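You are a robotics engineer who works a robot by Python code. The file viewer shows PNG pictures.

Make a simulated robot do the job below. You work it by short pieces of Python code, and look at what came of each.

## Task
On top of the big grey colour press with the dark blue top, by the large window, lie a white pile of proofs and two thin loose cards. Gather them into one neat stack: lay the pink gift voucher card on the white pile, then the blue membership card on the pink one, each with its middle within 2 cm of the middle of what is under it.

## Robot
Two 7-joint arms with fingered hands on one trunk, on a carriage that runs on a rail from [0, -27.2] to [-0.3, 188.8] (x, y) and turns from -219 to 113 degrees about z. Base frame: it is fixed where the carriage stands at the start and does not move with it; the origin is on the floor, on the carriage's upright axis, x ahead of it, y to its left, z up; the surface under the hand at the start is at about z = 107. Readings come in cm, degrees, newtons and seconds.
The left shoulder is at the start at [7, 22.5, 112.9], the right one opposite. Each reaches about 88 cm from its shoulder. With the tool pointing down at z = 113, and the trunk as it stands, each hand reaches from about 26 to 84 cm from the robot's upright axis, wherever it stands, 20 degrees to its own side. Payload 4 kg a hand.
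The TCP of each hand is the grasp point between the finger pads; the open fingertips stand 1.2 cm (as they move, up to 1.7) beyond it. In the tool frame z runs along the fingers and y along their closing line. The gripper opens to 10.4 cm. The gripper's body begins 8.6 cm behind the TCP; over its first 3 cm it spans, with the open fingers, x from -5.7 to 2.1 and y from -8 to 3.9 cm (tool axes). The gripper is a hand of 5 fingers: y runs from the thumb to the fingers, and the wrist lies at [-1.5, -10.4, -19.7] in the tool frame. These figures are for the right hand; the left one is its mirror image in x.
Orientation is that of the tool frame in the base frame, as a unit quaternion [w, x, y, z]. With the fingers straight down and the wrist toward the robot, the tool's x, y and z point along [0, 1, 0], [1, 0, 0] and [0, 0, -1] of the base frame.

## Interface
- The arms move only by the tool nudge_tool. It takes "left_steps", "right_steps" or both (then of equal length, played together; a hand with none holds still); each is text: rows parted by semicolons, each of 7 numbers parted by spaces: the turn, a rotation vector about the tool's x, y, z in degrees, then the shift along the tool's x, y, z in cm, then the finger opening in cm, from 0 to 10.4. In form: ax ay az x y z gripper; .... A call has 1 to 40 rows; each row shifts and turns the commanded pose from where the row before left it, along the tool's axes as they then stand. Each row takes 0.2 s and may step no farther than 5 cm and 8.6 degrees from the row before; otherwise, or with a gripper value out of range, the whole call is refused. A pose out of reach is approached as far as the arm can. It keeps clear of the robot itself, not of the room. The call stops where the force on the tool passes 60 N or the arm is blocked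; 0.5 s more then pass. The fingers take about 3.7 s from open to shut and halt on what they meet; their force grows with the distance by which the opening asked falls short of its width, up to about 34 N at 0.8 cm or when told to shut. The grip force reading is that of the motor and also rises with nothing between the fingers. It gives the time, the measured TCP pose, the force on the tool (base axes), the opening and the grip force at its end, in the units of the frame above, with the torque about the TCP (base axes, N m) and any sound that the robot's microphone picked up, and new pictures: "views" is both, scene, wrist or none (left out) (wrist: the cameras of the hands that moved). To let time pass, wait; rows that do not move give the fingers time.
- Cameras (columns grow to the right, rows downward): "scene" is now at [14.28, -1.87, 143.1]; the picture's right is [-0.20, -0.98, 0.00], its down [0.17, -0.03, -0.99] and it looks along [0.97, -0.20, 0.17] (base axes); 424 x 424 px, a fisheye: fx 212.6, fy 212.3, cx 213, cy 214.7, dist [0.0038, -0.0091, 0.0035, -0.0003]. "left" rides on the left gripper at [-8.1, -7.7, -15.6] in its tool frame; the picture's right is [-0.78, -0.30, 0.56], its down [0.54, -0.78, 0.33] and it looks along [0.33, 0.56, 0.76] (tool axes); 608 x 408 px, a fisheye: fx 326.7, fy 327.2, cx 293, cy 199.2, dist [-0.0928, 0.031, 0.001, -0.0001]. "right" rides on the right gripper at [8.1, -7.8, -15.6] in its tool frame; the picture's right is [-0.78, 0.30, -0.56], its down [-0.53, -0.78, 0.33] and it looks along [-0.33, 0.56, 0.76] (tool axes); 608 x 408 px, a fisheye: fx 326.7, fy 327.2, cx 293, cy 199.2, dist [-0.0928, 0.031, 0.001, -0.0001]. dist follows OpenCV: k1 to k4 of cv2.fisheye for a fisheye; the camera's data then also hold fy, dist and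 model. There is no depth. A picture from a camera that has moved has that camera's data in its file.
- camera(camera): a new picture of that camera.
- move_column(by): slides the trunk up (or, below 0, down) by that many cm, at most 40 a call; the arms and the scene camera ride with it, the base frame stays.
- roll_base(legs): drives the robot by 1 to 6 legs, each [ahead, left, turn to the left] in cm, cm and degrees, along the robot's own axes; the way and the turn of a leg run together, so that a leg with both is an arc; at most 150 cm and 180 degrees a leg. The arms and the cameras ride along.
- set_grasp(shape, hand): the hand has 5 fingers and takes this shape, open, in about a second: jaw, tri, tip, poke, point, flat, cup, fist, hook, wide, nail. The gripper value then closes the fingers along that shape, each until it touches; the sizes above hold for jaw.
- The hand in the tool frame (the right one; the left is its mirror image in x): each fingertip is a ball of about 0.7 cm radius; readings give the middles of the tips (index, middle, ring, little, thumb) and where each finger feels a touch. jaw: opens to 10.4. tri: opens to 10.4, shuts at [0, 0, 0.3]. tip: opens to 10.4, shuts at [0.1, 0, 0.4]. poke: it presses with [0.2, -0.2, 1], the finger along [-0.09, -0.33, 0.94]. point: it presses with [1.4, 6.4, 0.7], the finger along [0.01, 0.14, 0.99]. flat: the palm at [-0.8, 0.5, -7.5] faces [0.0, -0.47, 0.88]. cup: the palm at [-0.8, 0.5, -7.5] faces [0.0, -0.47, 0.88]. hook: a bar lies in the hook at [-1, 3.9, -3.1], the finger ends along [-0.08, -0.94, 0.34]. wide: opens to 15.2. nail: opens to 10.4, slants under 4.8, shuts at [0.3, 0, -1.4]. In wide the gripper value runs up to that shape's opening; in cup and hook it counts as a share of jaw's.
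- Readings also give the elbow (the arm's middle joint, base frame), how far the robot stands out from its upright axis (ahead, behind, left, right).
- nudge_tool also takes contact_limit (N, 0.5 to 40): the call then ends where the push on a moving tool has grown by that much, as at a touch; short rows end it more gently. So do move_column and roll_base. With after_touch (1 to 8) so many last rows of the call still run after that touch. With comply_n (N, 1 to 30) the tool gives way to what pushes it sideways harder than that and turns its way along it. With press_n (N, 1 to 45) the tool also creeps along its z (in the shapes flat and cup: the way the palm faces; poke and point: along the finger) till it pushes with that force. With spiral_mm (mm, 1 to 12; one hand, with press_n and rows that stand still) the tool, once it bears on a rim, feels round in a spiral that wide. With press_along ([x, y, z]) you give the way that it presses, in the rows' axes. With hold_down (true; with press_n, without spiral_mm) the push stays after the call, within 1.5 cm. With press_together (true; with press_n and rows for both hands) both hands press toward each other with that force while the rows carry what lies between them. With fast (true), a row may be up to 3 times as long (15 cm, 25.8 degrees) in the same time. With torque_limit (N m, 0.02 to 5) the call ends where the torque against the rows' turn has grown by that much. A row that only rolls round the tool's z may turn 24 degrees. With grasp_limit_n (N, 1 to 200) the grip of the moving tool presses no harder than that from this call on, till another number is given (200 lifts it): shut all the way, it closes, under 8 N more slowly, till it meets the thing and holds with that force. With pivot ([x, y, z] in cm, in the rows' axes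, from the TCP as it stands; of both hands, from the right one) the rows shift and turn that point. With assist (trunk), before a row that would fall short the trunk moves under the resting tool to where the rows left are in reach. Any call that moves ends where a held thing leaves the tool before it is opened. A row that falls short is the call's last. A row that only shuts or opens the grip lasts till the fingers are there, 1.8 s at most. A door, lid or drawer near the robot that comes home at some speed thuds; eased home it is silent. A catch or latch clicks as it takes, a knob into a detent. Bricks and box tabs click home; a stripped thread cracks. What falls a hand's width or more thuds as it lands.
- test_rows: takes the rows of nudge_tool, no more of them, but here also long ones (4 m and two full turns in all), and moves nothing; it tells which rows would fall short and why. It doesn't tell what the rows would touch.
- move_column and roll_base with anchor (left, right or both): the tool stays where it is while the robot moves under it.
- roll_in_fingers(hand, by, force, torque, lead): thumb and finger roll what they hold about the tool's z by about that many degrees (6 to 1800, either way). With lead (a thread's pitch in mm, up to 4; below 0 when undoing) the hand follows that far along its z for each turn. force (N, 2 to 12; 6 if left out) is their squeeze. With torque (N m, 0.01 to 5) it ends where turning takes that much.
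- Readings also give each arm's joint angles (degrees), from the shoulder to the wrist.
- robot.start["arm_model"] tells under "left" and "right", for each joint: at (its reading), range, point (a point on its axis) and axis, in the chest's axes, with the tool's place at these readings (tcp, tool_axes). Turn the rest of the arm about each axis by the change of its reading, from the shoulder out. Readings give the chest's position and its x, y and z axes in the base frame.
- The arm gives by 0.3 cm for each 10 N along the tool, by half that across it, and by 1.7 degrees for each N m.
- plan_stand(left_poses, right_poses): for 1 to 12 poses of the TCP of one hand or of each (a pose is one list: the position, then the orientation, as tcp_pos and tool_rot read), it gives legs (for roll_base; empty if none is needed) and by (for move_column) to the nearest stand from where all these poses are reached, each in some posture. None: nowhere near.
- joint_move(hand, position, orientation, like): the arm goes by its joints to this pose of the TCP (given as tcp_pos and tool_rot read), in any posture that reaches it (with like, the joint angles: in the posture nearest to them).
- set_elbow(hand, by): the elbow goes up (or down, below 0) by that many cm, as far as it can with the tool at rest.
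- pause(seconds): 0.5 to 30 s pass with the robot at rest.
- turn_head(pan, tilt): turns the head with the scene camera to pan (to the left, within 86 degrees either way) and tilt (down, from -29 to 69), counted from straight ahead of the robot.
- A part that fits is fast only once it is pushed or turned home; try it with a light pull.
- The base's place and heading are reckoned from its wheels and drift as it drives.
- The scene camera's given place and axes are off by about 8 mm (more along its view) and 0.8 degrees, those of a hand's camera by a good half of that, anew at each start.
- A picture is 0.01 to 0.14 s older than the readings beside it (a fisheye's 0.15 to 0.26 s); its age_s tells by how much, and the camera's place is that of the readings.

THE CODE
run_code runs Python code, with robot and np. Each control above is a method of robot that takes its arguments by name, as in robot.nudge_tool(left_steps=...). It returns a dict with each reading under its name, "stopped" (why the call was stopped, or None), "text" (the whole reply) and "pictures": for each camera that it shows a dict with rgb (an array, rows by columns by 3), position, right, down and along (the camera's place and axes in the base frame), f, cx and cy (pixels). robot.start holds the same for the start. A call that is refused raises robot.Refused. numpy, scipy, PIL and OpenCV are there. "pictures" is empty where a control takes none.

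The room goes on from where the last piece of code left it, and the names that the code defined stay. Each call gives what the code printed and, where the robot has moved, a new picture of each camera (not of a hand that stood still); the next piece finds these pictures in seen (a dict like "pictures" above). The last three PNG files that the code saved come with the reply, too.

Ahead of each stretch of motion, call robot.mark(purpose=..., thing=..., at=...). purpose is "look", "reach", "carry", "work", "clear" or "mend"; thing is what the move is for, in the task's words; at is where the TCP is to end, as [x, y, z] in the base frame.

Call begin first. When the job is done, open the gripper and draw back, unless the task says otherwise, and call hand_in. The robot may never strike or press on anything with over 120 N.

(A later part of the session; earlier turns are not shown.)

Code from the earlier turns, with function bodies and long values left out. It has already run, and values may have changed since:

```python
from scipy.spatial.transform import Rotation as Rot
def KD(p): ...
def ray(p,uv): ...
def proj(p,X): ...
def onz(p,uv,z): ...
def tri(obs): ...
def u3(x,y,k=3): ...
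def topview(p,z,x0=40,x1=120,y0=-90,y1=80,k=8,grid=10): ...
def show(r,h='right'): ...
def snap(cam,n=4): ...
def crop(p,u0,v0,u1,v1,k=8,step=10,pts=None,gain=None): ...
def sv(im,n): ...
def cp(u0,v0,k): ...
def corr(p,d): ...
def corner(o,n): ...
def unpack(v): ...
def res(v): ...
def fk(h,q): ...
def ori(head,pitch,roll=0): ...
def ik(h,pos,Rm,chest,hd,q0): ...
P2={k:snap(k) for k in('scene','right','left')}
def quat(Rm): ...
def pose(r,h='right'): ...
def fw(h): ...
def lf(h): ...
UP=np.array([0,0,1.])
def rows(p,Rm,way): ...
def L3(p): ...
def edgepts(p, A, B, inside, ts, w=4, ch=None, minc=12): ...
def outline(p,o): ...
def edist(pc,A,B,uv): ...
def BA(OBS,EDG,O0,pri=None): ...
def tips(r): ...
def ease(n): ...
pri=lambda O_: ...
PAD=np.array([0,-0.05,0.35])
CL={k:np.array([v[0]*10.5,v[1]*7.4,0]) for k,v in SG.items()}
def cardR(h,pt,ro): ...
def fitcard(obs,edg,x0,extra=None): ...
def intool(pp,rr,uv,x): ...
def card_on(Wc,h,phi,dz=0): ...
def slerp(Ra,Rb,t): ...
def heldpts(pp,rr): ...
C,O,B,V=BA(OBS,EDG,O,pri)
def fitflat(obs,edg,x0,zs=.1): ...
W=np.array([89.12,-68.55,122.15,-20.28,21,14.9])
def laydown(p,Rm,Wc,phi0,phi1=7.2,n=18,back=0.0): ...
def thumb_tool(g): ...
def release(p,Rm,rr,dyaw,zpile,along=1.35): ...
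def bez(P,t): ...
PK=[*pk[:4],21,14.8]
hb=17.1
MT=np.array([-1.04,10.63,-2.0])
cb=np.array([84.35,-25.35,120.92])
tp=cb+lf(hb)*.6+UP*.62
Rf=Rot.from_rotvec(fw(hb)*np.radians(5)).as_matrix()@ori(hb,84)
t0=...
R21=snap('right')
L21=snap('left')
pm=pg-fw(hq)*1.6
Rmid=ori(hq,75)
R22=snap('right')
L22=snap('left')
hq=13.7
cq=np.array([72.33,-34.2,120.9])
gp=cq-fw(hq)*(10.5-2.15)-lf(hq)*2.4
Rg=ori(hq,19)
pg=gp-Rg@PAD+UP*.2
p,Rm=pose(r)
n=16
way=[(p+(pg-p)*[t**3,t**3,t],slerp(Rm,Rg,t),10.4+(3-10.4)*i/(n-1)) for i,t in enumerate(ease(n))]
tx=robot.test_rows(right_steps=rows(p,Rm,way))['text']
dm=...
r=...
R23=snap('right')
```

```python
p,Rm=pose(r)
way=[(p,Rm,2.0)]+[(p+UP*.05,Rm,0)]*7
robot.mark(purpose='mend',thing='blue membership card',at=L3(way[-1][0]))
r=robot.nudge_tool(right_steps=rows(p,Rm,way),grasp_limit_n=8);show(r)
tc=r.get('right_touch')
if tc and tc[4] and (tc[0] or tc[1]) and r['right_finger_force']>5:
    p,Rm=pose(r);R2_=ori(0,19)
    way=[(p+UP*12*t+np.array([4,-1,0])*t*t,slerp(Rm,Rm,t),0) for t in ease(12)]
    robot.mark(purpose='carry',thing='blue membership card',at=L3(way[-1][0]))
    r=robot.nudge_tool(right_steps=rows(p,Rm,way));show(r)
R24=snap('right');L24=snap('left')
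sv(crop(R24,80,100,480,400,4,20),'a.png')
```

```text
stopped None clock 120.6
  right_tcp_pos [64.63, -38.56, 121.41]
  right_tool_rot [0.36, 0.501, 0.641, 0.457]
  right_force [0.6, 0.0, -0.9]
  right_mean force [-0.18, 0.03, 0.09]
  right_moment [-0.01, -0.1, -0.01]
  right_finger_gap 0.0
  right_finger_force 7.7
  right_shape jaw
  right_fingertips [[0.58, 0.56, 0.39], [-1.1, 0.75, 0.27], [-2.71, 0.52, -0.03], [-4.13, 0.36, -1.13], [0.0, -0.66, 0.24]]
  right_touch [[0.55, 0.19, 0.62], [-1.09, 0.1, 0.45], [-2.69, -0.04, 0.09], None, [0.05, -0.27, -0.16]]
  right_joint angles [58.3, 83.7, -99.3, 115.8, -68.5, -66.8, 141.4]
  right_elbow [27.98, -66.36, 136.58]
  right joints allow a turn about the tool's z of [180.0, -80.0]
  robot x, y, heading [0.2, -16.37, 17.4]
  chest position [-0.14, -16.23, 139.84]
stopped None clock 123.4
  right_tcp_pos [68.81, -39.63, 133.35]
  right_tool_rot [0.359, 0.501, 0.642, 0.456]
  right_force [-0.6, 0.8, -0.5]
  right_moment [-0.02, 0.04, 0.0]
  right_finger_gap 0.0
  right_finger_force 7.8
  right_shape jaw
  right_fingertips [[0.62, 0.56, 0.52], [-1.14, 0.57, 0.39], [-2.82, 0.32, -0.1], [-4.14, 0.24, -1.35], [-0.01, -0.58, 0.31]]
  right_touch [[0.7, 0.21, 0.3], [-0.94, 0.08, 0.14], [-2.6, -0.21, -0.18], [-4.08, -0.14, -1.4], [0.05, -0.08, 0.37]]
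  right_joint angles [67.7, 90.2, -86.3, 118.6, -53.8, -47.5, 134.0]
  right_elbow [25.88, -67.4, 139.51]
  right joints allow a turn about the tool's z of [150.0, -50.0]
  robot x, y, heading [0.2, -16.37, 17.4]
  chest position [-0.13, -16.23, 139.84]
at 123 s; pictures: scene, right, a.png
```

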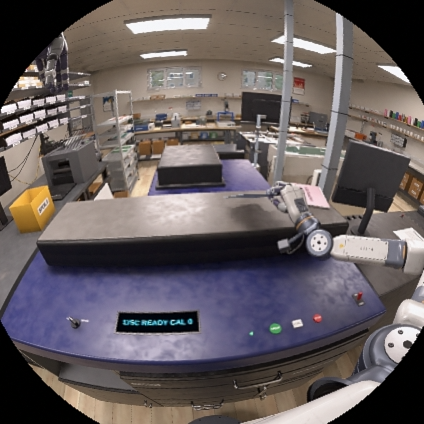

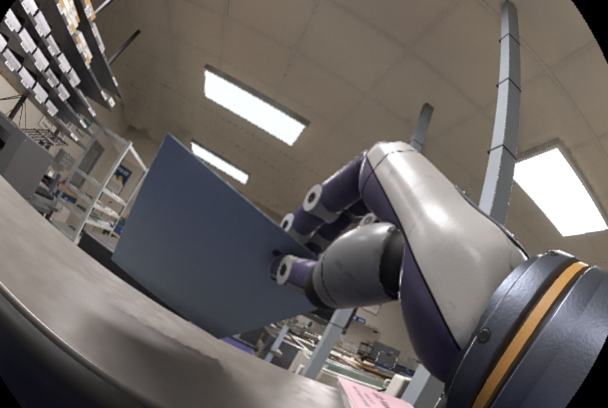

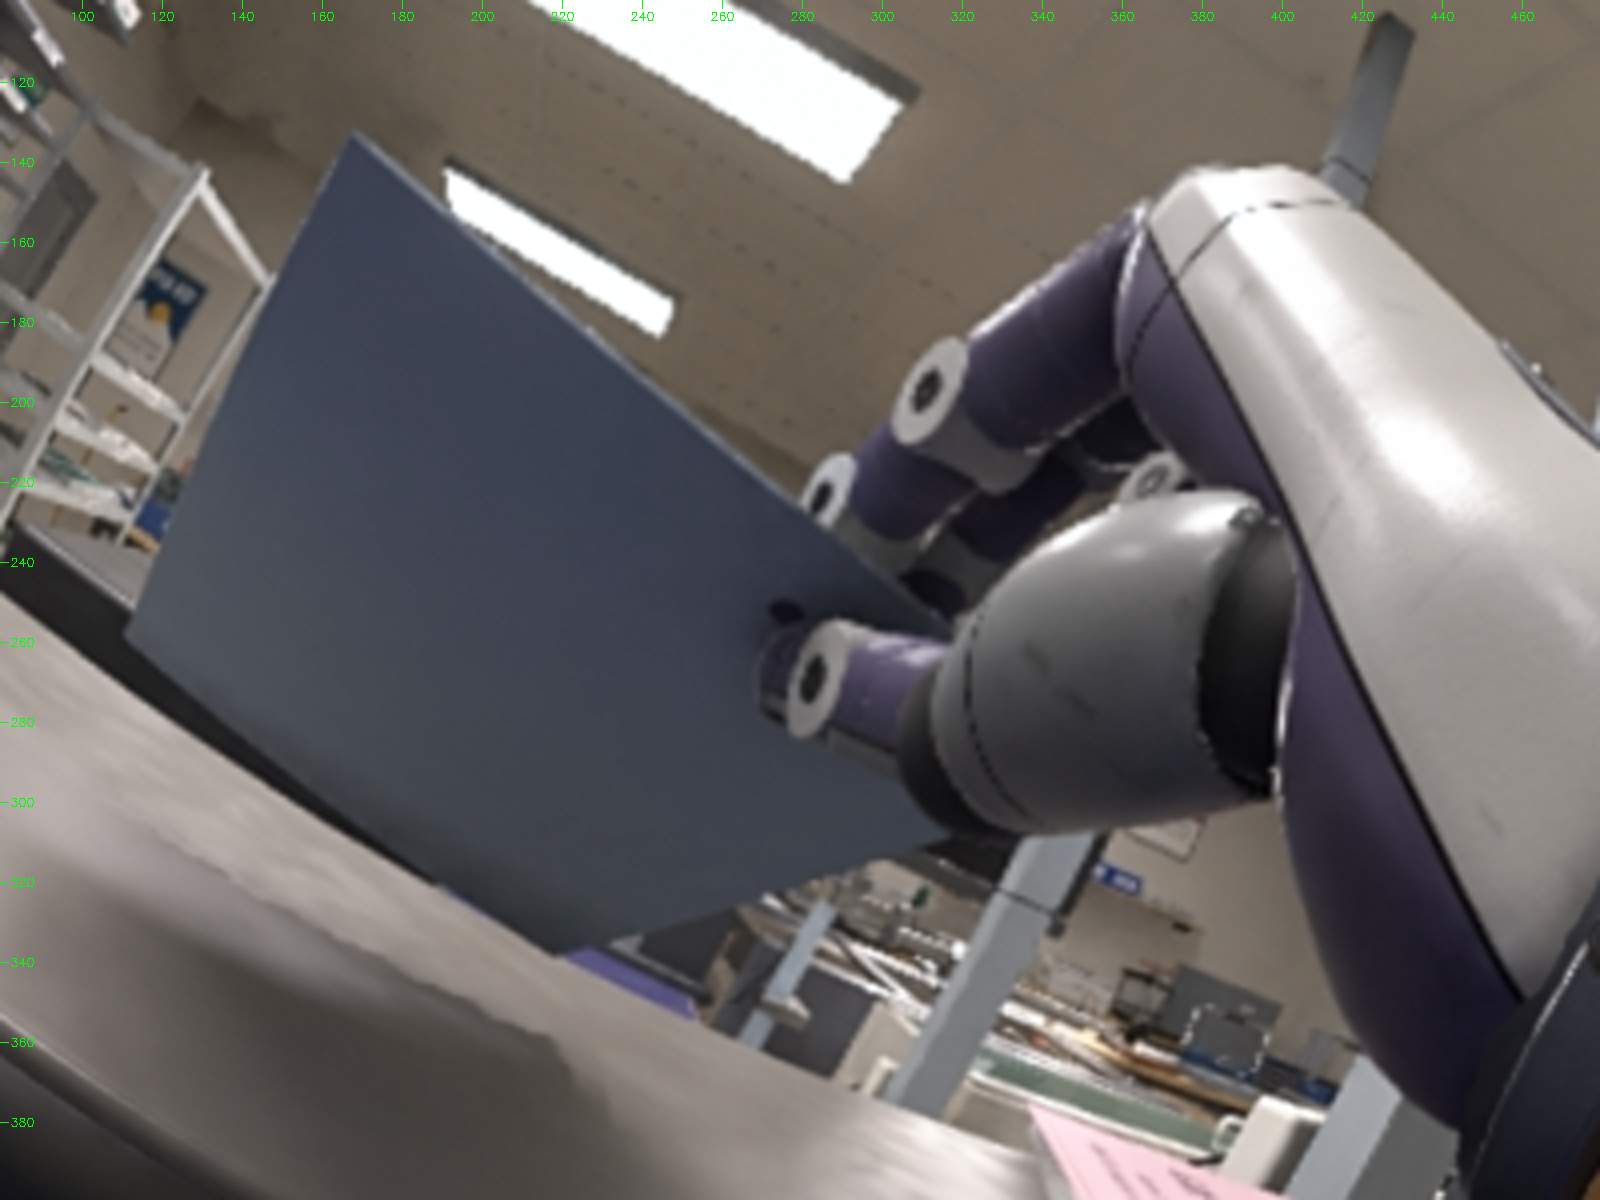

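```python
a=cp(80,100,4)
p,Rm=pose(r)
v=fitcard([(R24,'NL',a(353,131)),(R24,'FL',a(122,634)),(R24,'FR',a(555,960))],[(R24,'NL','NR',a(790,500)),(R24,'FR','NR',a(945,833))],[77,-35,129,14,30,8],
 lambda v,Rk:[(p+Rm@[0.05,-.03,.37]-v[:3])@Rk[:,2]/.15])
print(v);Rk=cardR(*v[3:])
relR=Rk.T@Rm;relp=Rk.T@(p-v[:3]);print(relp,np.degrees(np.arctan2(relR[1,2],relR[0,2])))
W2=np.array([89.2,-68.42,122.15]);hw=-19.6
ck,Rk2=card_on(W2-fw(hw)*.4,hw,28,1.5)
pA=ck+Rk2@relp;RA=Rk2@relR
way=[(bez([p,p+[2,-8,2.5],pA+[-4,5,1.2],pA],t),slerp(Rm,RA,t),0) for t in ease(19)]
tx=robot.test_rows(right_steps=rows(p,Rm,way))['text'];print(pA,tx)
zs=np.array([min((pp-RR@relR.T@relp+RR@relR.T@CL[n])[2] for n in CL) for pp,RR,g in way]);print(zs)
if tx.startswith('every') and zs[6:].min()>123.4 and abs(relp[1]+2.4)<.7:
    robot.mark(purpose='carry',thing='blue membership card',at=L3(pA))
    r=robot.nudge_tool(right_steps=rows(p,Rm,way));show(r)
R25=snap('right')
sv(crop(R25,0,100,420,408,4,20,pts=heldpts(R25,r)+outline(R25,PK)),'a.png')
```

```text
res [-0.09 -0.36  0.71  0.99 -0.86 -0.97  0.06 -0.51 -0.2 ]
[ 75.72 -35.48 129.38  13.48  30.     8.12]
[-8.64 -2.46 -0.06] 1.8858152920918763
[ 81.94 -68.44 132.63] every row is in reach
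right fingertips at the last pose, as now bent (base frame): [[82.5, -68.0, 133.0], [82.0, -69.6, 133.1], [81.0, -71.0, 133.2], [79.5, -72.0, 133.8], [81.8, -68.5, 131.9]]
[123.28 123.44 123.67 123.94 124.22 124.46 124.64 124.73 124.74 124.67 124.54 124.38 124.21 124.06 123.92 123.82 123.75 123.71 123.7 ]
stopped None clock 127.5
  right_tcp_pos [81.73, -68.31, 132.49]
  right_tool_rot [0.5, 0.618, 0.516, 0.319]
  right_force [-0.2, 0.1, 0.4]
  right_moment [-0.04, 0.04, -0.04]
  right_finger_gap 0.0
  right_finger_force 7.9
  right_shape jaw
  right_fingertips [[0.57, 0.59, 0.37], [-1.1, 0.58, 0.31], [-2.71, 0.24, 0.0], [-4.23, 0.55, -1.23], [-0.01, -0.58, 0.31]]
  right_touch [[0.74, 0.18, 0.29], [-0.99, 0.0, 0.19], [-2.68, -0.18, -0.16], None, [0.03, -0.09, 0.38]]
  right_joint angles [74.1, 82.5, -91.7, 71.5, -58.5, -41.1, 144.4]
  right_elbow [29.46, -65.52, 137.88]
  right joints allow a turn about the tool's z of [310.0, -40.0]
  robot x, y, heading [0.2, -16.37, 17.4]
  chest position [-0.12, -16.22, 139.84]
at 127 s; pictures: scene, right, a.png
```

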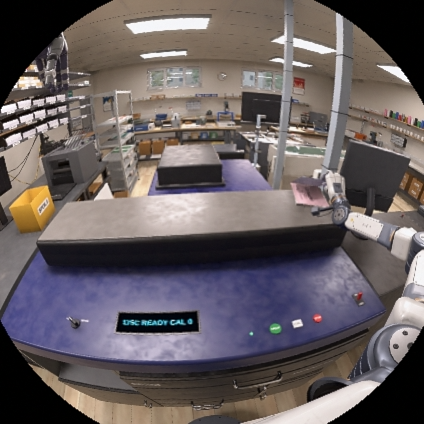

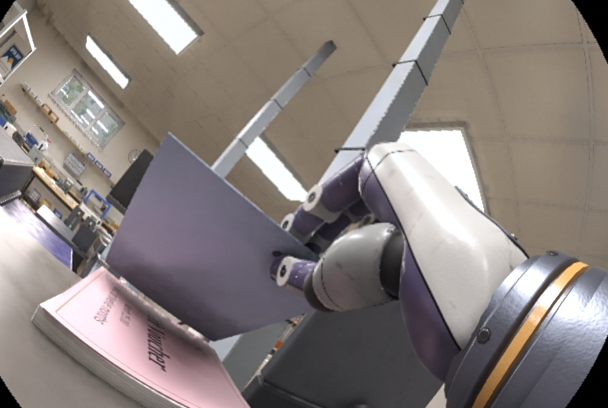

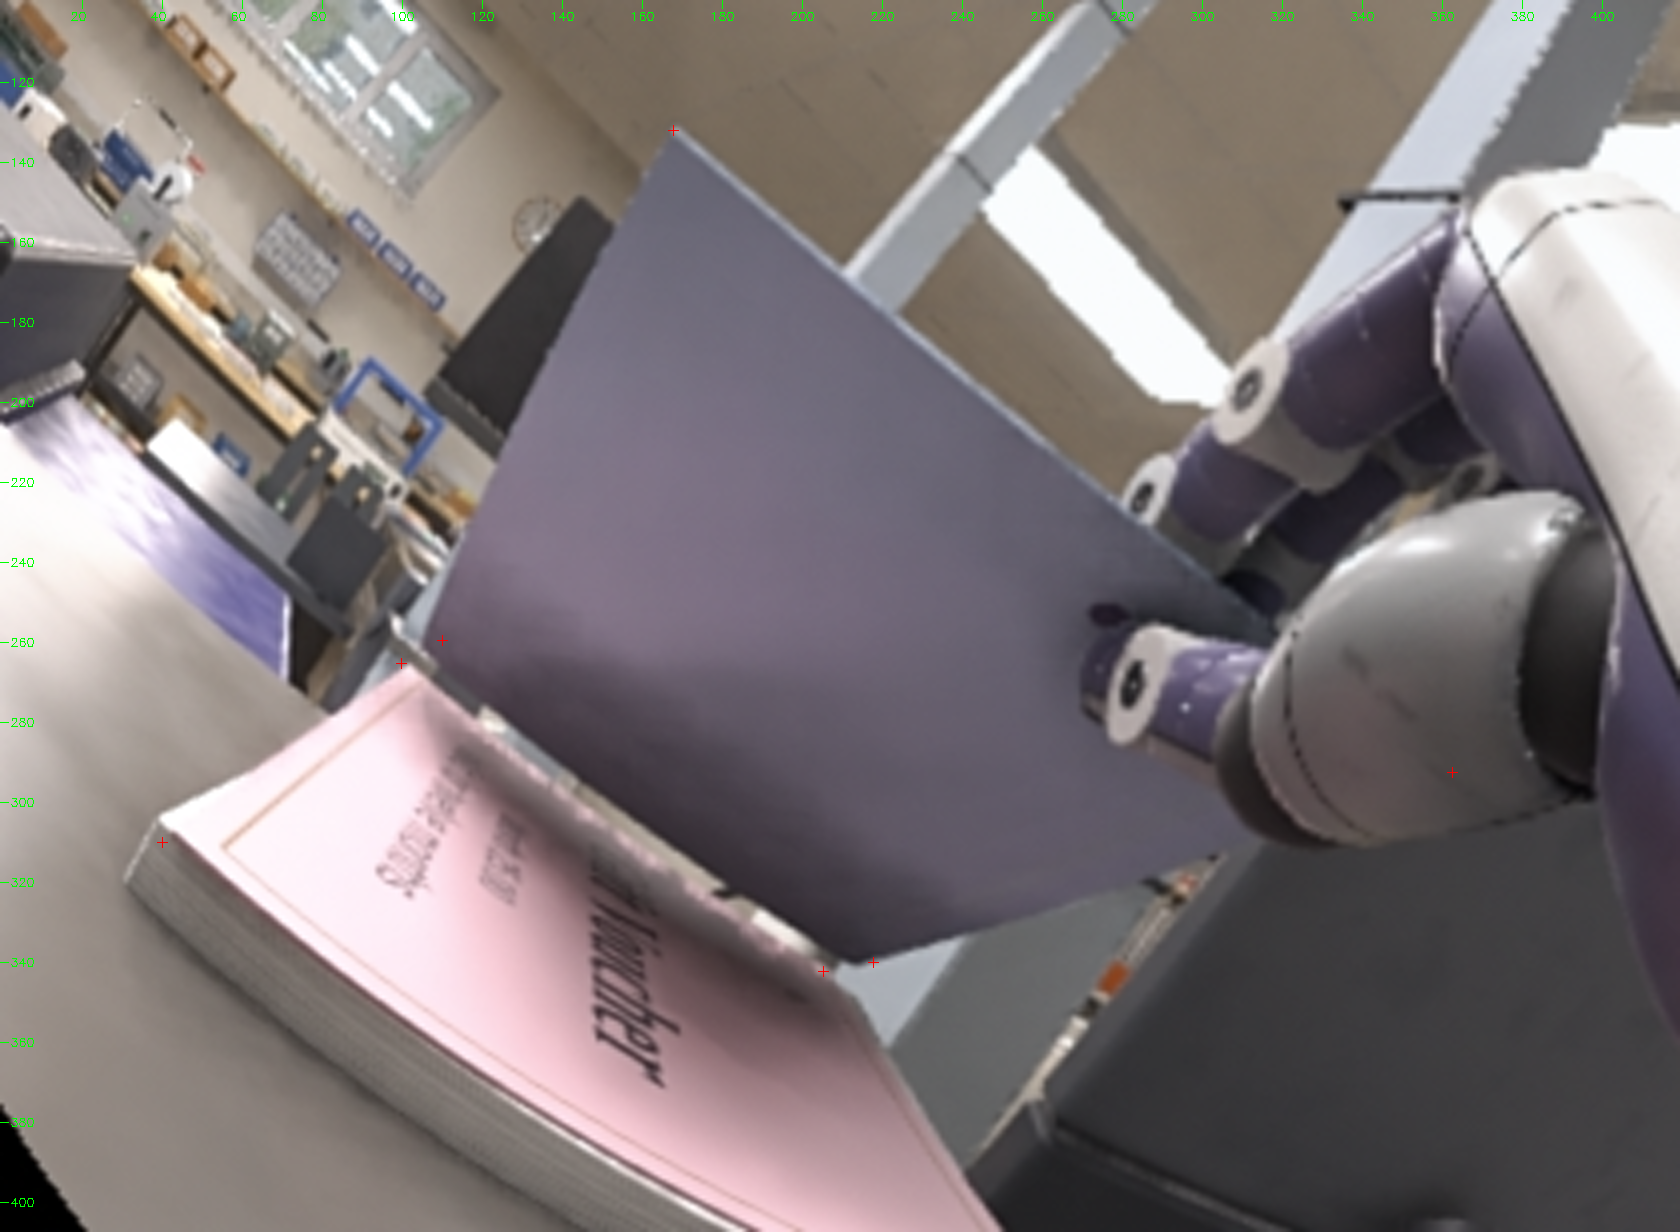

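```python
a=cp(0,100,4)
p,Rm=pose(r)
v=fitcard([(R25,'NL',a(675,128)),(R25,'FL',a(421,645)),(R25,'FR',a(853,967))],[(R25,'NL','NR',a(1120,503)),(R25,'FR','NR',a(1250,845))],[90,-68,128,-19,29,0],
 lambda v,Rk:[(p+Rm@[0.03,-.04,.38]-v[:3])@Rk[:,2]/.15])
print('blue',v);Rk=cardR(*v[3:])
relR=Rk.T@Rm;relp=Rk.T@(p-v[:3]);yawrel=np.degrees(np.arctan2(relR[1,2],relR[0,2]));print(relp,yawrel)
pk2=fitflat([(R25,'NL',a(172,833)),(R25,'FL',a(408,665)),(R25,'FR',a(829,972))],[(R25,'NL','NR',a(750,1226))],[89.3,-68.3,122.2,-17],.2);print('pink',pk2)
for n in CL: print(n,v[:3]+Rk@CL[n],pk2[:3]+cardR(*pk2[3:])@CL[n])
hw=-20.0;relR2=ori(yawrel,20,-3)
Wc=np.array([pk2[0]-.1,pk2[1]-.15,pk2[2]-.05])
way=laydown(p,Rm,Wc,v[4],phi1=7.6,back=.2)
print(way[3][0],way[-1][0],robot.test_rows(right_steps=rows(p,Rm,way))['text'])
```

```text
res [ 0.26 -0.37 -0.48  0.08  0.62 -0.08 -0.6   0.05 -0.35]
blue [ 89.72 -68.34 128.3  -18.15  29.53   0.2 ]
[-8.68 -2.45 -0.09] 0.5782572434762028
res [ 0.27 -0.23  0.12  0.08 -0.15 -0.26 -0.49  0.46  0.28 -0.34]
pink [ 89.69 -68.44 122.29 -17.29   0.08  -0.1 ]
NL [ 83.35 -58.47 133.5 ] [ 81.87 -58.25 122.29]
NR [ 78.72 -72.53 133.45] [ 77.47 -72.38 122.32]
FR [ 96.08 -78.22 123.1 ] [ 97.52 -78.63 122.29]
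FL [100.71 -64.16 123.15] [101.92 -64.5  122.26]
[ 82.71 -68.7  131.76] [ 80.57 -67.92 124.84] every row is in reach
right fingertips at the last pose, as now bent (base frame): [[81.3, -67.6, 125.2], [80.7, -69.2, 125.4], [79.8, -70.6, 125.3], [78.4, -71.8, 126.1], [80.5, -68.1, 124.2]]
at 127 s; pictures: scene
```

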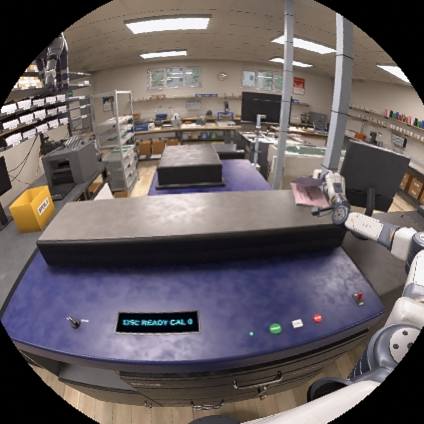

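```python
robot.mark(purpose='carry',thing='blue membership card',at=L3(way[-1][0]))
r=robot.nudge_tool(right_steps=rows(p,Rm,way),contact_limit=5);show(r)
print(tips(r))
R26=snap('right');S26=snap('scene')
sv(crop(R26,60,120,400,408,4,20,pts=outline(R26,PK)),'a.png');sv(crop(S26,260,150,380,270,8,20,pts=outline(S26,PK)),'b.png')
```

```text
stopped None clock 132.4
  right_tcp_pos [80.54, -68.1, 124.93]
  right_tool_rot [0.434, 0.684, 0.512, 0.287]
  right_force [0.2, -0.2, 0.8]
  right_moment [-0.01, -0.09, -0.01]
  right_finger_gap 0.0
  right_finger_force 8.4
  right_shape jaw
  right_fingertips [[0.57, 0.59, 0.37], [-1.1, 0.58, 0.31], [-2.65, 0.56, -0.01], [-4.23, 0.55, -1.23], [0.03, -0.71, 0.27]]
  right_touch [[0.72, 0.19, 0.58], [-1.15, -0.07, 0.48], None, None, [0.06, -0.41, -0.42]]
  right_joint angles [68.6, 82.1, -92.3, 74.8, -44.6, -42.4, 138.6]
  right_elbow [29.46, -65.64, 137.45]
  right joints allow a turn about the tool's z of [290.0, -50.0]
  robot x, y, heading [0.2, -16.37, 17.4]
  chest position [-0.15, -16.22, 139.84]
[[ 81.29 -67.73 125.25]
 [ 80.72 -69.29 125.36]
 [ 79.96 -70.67 125.57]
 [ 78.44 -71.8  126.2 ]
 [ 80.45 -68.08 124.17]]
at 132 s; pictures: scene, right, a.png, b.png
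```

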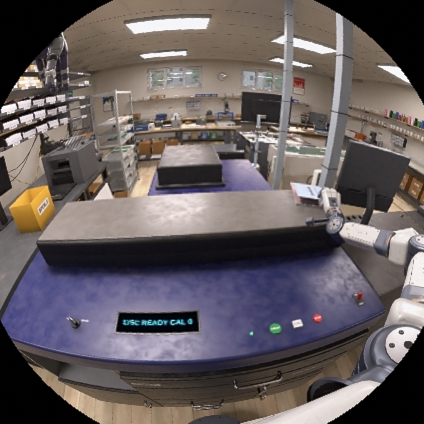

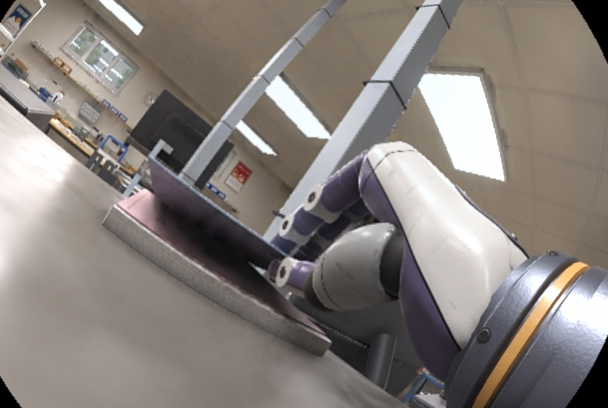

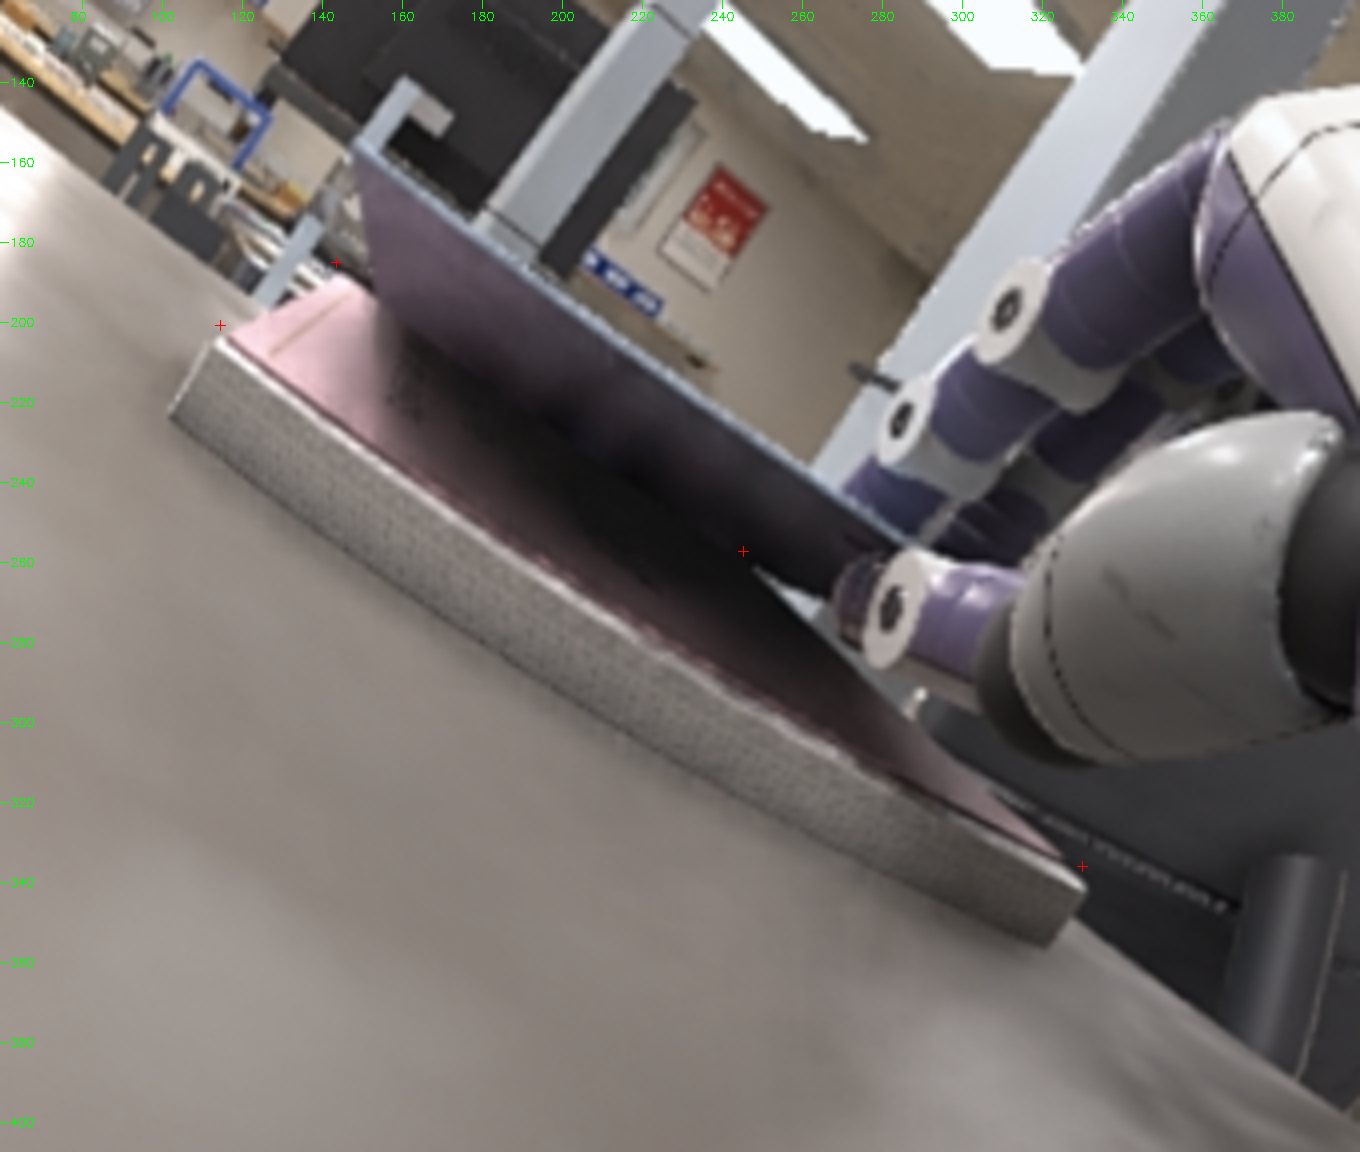

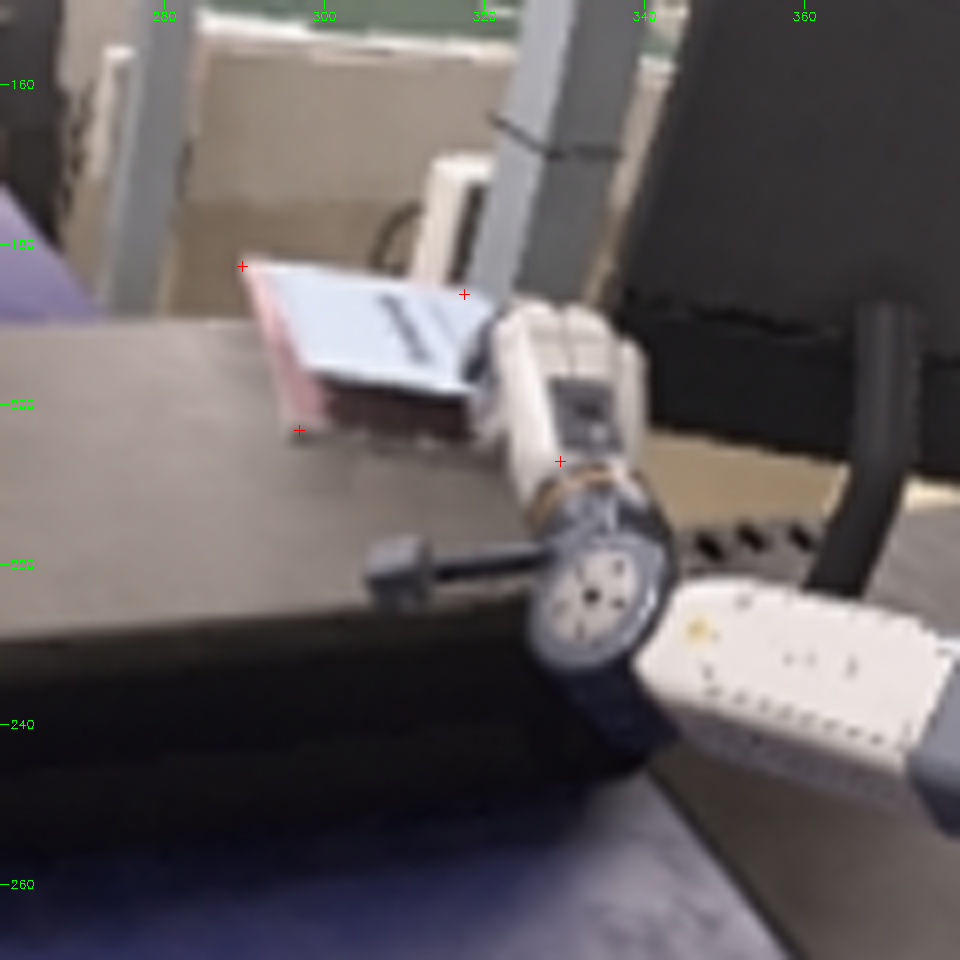

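```python
a=cp(60,120,4);p,Rm=pose(r)
pk3=fitflat([(R26,'NL',a(222,336)),(R26,'NR',a(1064,856)),(R26,'FL',a(340,274))],[(R26,'NR','FR',a(790,608))],[89.4,-68.3,122.1,-17],.3);print('pink',pk3)
v=fitcard([(R26,'NL',a(352,141)),(R26,'FL',a(379,298))],[(R26,'NL','NR',a(880,521)),(R26,'FL','FR',a(815,598))],[89,-68.5,123.5,-20,7,0],
 lambda v,Rk:[(p+Rm@[.06,-.36,-.42]-v[:3])@Rk[:,2]/.15,((p-v[:3])@Rk[:,1]+2.45)/.15,((p-v[:3])@Rk[:,0]+8.7)/.4]);Rk=cardR(*v[3:]);print(v,Rk.T@(p-v[:3]))
for n in CL: print(n,v[:3]+Rk@CL[n],pk3[:3]+cardR(*pk3[3:])@CL[n])
print('thumb in card',Rk.T@(tips(r)[4]-v[:3]))
```

```text
res [ 0.42 -0.36 -0.55  0.89 -0.33 -0.03 -0.82 -0.22  0.62 -0.93]
pink [ 90.02 -68.59 122.04 -17.35   0.18  -0.28]
res [-0.3  -0.02  0.11 -0.18 -0.01 -0.24 -0.73  1.04 -0.16]
[ 89.45 -69.1  123.62 -21.24   7.86  -0.44] [-8.76 -2.29  0.09]
NL [ 82.43 -58.43 125.  ] [ 82.21 -58.39 122.03]
NR [ 77.08 -72.23 125.12] [ 77.79 -72.52 122.11]
FR [ 96.47 -79.77 122.24] [ 97.84 -78.78 122.04]
FL [101.82 -65.97 122.13] [102.25 -64.65 121.97]
thumb in card [-8.75 -2.3  -0.67]
at 132 s; pictures: none, as the robot has not moved
```

```python
way=release(p,Rm,r,1.5,122.15,along=1.65)
tx=robot.test_rows(right_steps=rows(p,Rm,way))['text'];print(tx)
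if tx.startswith('every'):
    robot.mark(purpose='clear',thing='blue membership card',at=L3(way[-1][0]))
    r=robot.nudge_tool(right_steps=rows(p,Rm,way));show(r)
print(tips(r))
R27=snap('right')
sv(crop(R27,80,60,440,360,4,20,pts=outline(R27,W)),'a.png')
sv(topview(corr(R27,C['right']),122.2,x0=70,x1=108,y0=-86,y1=-50,k=22,grid=5),'c.png')
```

```text
E [ 78.96 -67.54 125.  ] th1 [ 79.23 -67.63 123.35]
every row is in reach
right fingertips at the last pose, as now bent (base frame): [[79.5, -67.0, 124.8], [78.9, -68.6, 124.9], [78.3, -70.1, 125.2], [77.3, -71.4, 126.3], [78.1, -67.1, 124.5]]
stopped None clock 138.3
  right_tcp_pos [78.72, -67.17, 125.01]
  right_tool_rot [0.153, 0.795, 0.576, 0.112]
  right_force [0.4, -0.3, -1.4]
  right_moment [-0.03, 0.0, -0.01]
  right_finger_gap 5.31
  right_finger_force 0.1
  right_shape jaw
  right_fingertips [[0.66, 3.45, 0.38], [-1.08, 3.44, 0.48], [-2.67, 3.38, 0.0], [-4.21, 3.52, -1.16], [-0.06, -3.47, 0.28]]
  right_joint angles [98.3, 81.8, -100.7, 71.4, 55.4, -37.7, 44.1]
  right_elbow [30.15, -65.43, 140.6]
  right joints allow a turn about the tool's z of [100.0, -10.0]
  robot x, y, heading [0.2, -16.37, 17.4]
  chest position [-0.13, -16.22, 139.85]
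[[ 82.1  -67.58 125.94]
 [ 81.59 -69.25 125.84]
 [ 80.87 -70.69 126.26]
 [ 80.1  -72.06 127.39]
 [ 75.74 -66.25 123.46]]
at 138 s; pictures: scene, right, a.png, c.png
```

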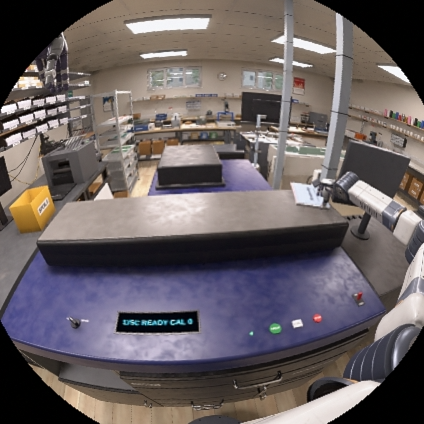

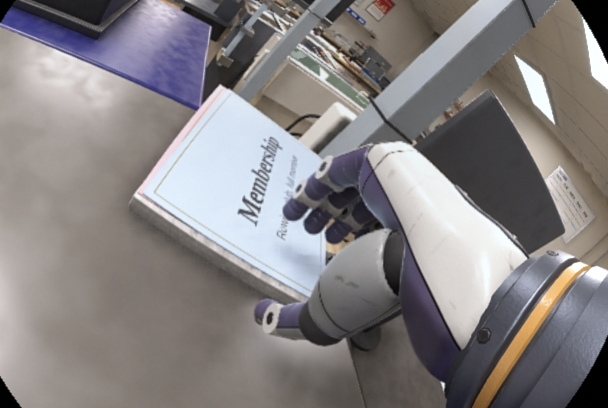

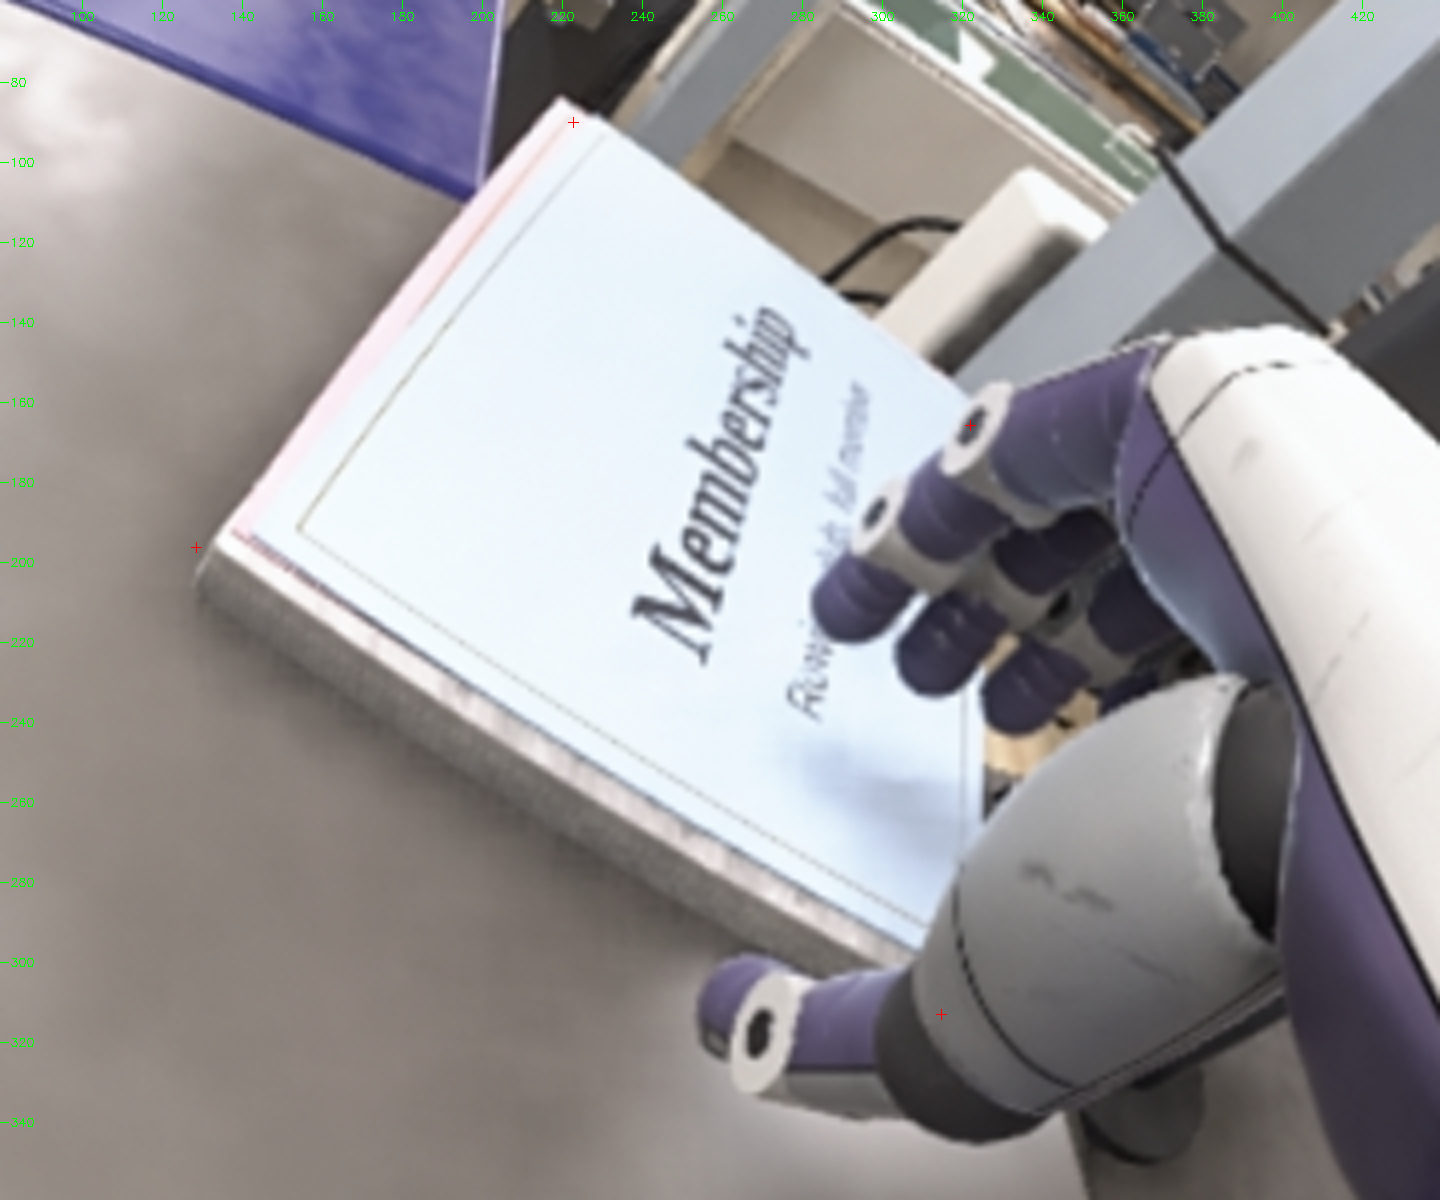

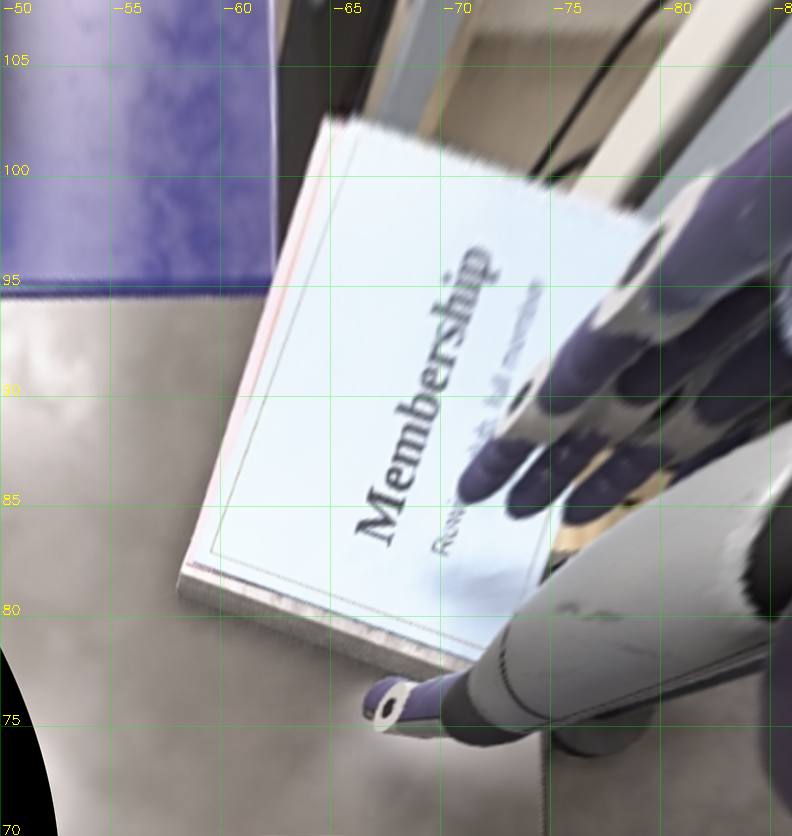

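```python
a=cp(80,60,4)
fb=fitflat([(R27,'NL',a(249,534)),(R27,'FL',a(594,112))],[(R27,'NL','NR',a(912,948)),(R27,'NR','FR',a(983,790)),(R27,'FL','FR',a(945,372))],[89.5,-68.8,122.25,-20],.15)
fp=fitflat([(R27,'NL',a(230,528)),(R27,'FL',a(561,96))],[],[89.5,-68.5,fb[2]-.08,-17],.02)
fwt=fitflat([(R27,'NL',a(214,543))],[(R27,'NL','NR',a(890,967)),(R27,'NL','NR',a(560,778))],[89.3,-68.5,fb[2]-.16,-20],.02)
print(fb,fp,fwt,'blue-pink',np.linalg.norm((fb-fp)[:2]),'pink-pile',np.linalg.norm((fwt-fp)[:2]),sep='\n')
p,Rm=pose(r);pE=np.array([68,-62,142.]);RE=ori(-15,75)
way=[(bez([p,p+[-2,1,8],pE],t),slerp(Rm,RE,t),min(10.4,5.3+.5*max(0,i-2))) for i,t in enumerate(ease(15))]
tx=robot.test_rows(right_steps=rows(p,Rm,way))['text'];print(tx)
if tx.startswith('every'):
    robot.mark(purpose='clear',thing='stack of cards',at=L3(pE))
    r=robot.nudge_tool(right_steps=rows(p,Rm,way));show(r)
R28=snap('right');S28=snap('scene')
sv(topview(corr(R28,C['right']),122.2,x0=70,x1=108,y0=-86,y1=-50,k=22,grid=5),'c.png')
sv(np.concatenate([crop(x,30,160,390,380,3,40) for x in(P2['scene'],S28)],0),'b.png')
```

```text
res [ 0.14  0.13  0.11  0.1   0.32  0.48 -0.94  1.85 -0.61 -0.34]
res [-0.04  0.06  0.15 -0.21 -0.04  0.23 -0.07]
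res [-0.13  0.18 -0.25  0.45 -0.   -0.    0.  ]
[ 89.63 -69.16 122.53 -19.42  -0.18  -0.1 ]
[ 90.01 -68.55 122.45 -17.31   0.07  -0.02]
[ 89.23 -68.68 122.37 -19.79  -0.     0.  ]
blue-pink
0.7232009431175335
pink-pile
0.7919816540594994
every row is in reach
right fingertips at the last pose, as now bent (base frame): [[71.3, -62.5, 142.5], [70.9, -64.1, 142.5], [70.4, -65.6, 142.9], [69.8, -67.1, 144.1], [64.7, -61.3, 140.8]]
stopped None clock 141.6
  right_tcp_pos [67.79, -62.23, 141.99]
  right_tool_rot [0.106, 0.786, 0.603, 0.081]
  right_force [-0.2, -0.4, 1.9]
  right_moment [0.0, 0.0, -0.02]
  right_finger_gap 9.91
  right_finger_force 0.1
  right_shape jaw
  right_fingertips [[0.61, 5.68, 0.21], [-1.15, 5.87, 0.39], [-2.71, 5.97, 0.06], [-4.25, 5.73, -1.89], [0.0, -5.85, 0.09]]
  right_joint angles [113.9, 87.9, -82.3, 90.1, 63.2, -76.7, 30.3]
  right_elbow [26.38, -67.15, 141.42]
  right joints allow a turn about the tool's z of [130.0, -100.0]
  robot x, y, heading [0.2, -16.37, 17.4]
  chest position [-0.13, -16.22, 139.85]
at 142 s; pictures: scene, right, c.png, b.png
```

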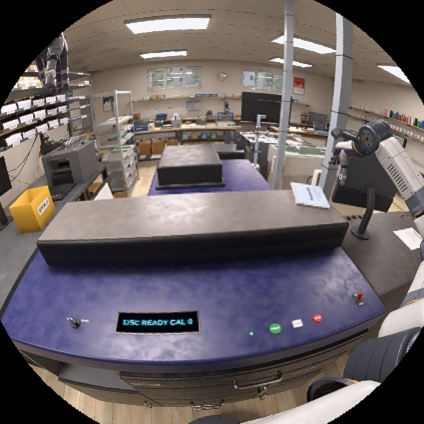

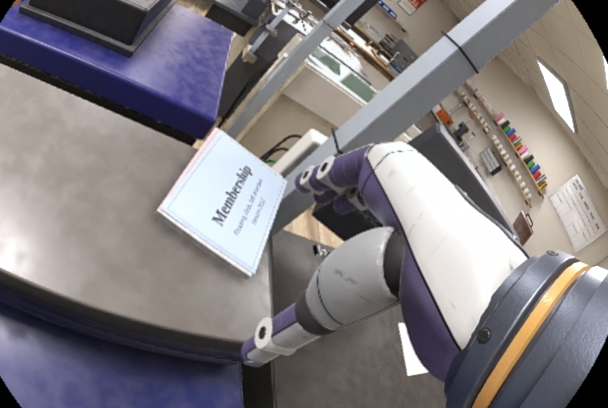

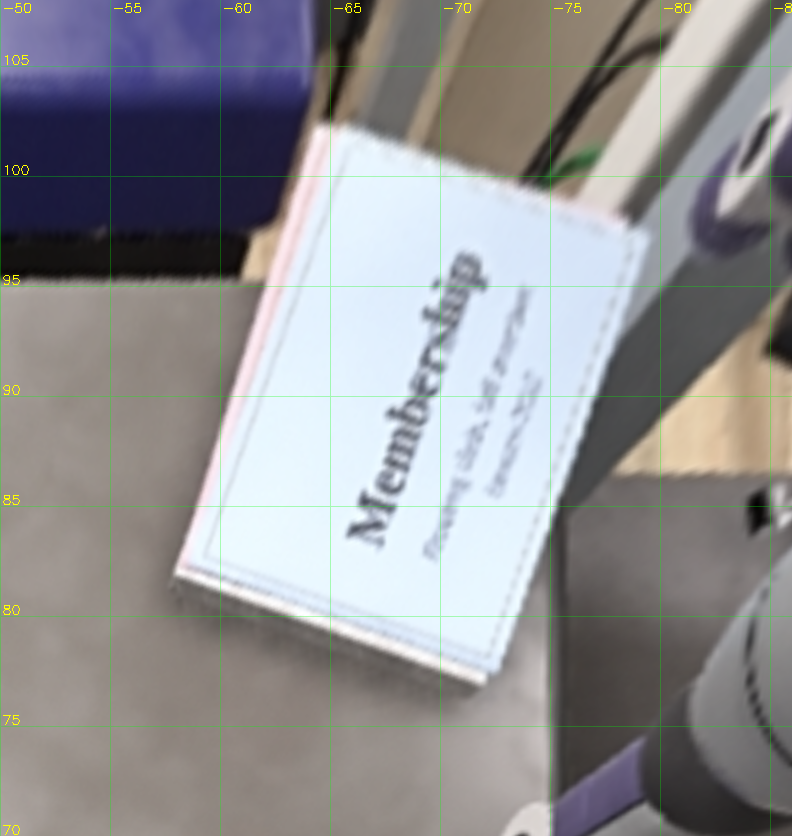

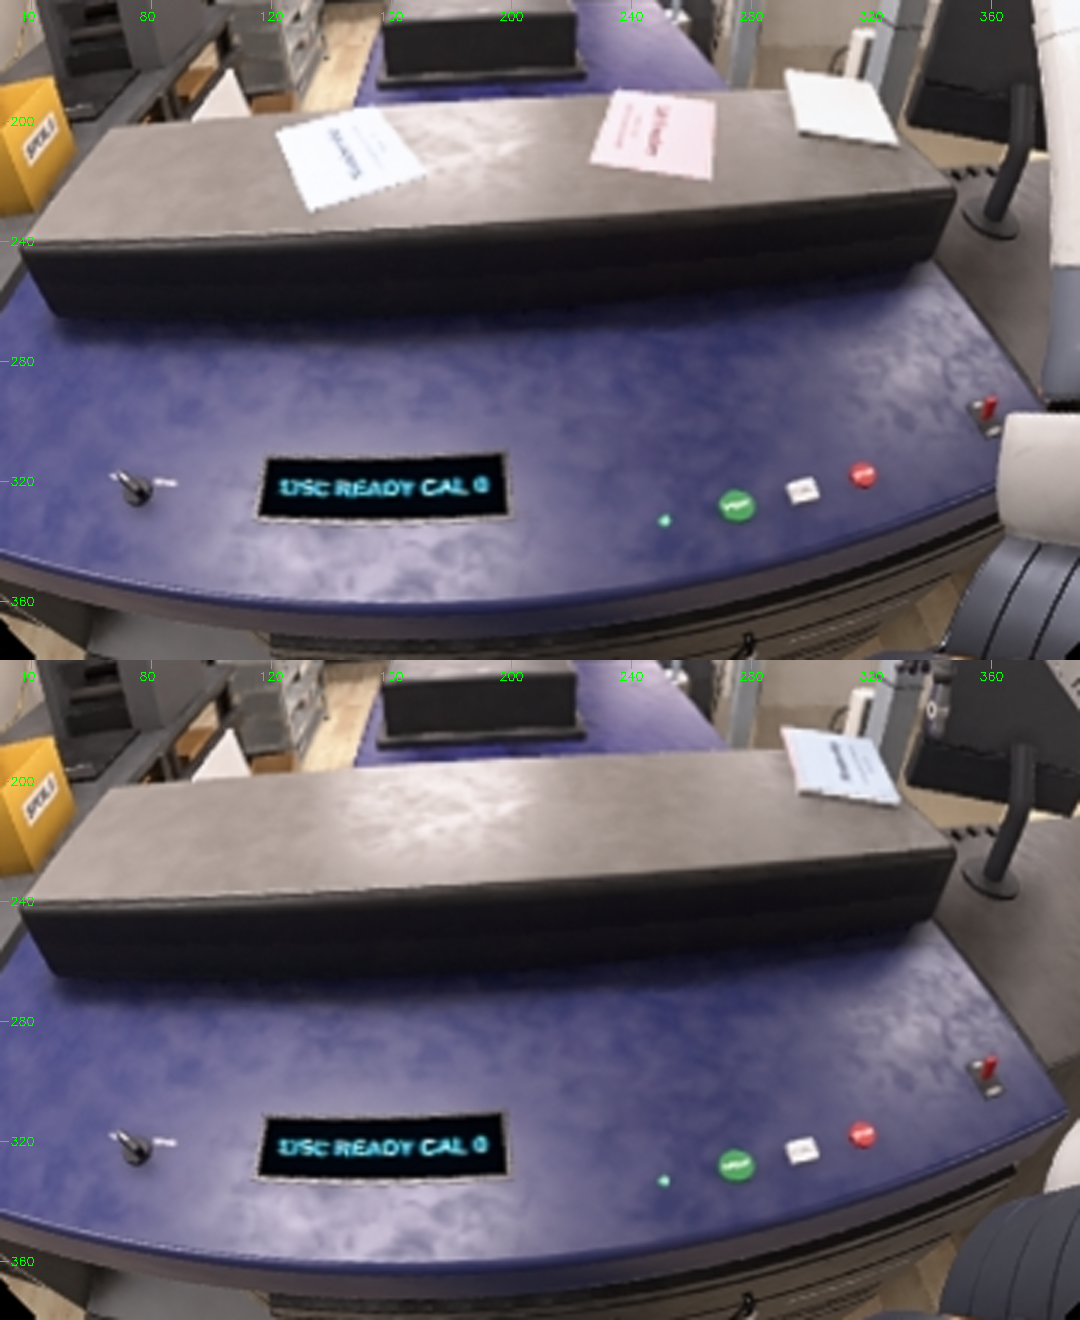

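Request:
hand_in()

```text
Handed in.
```

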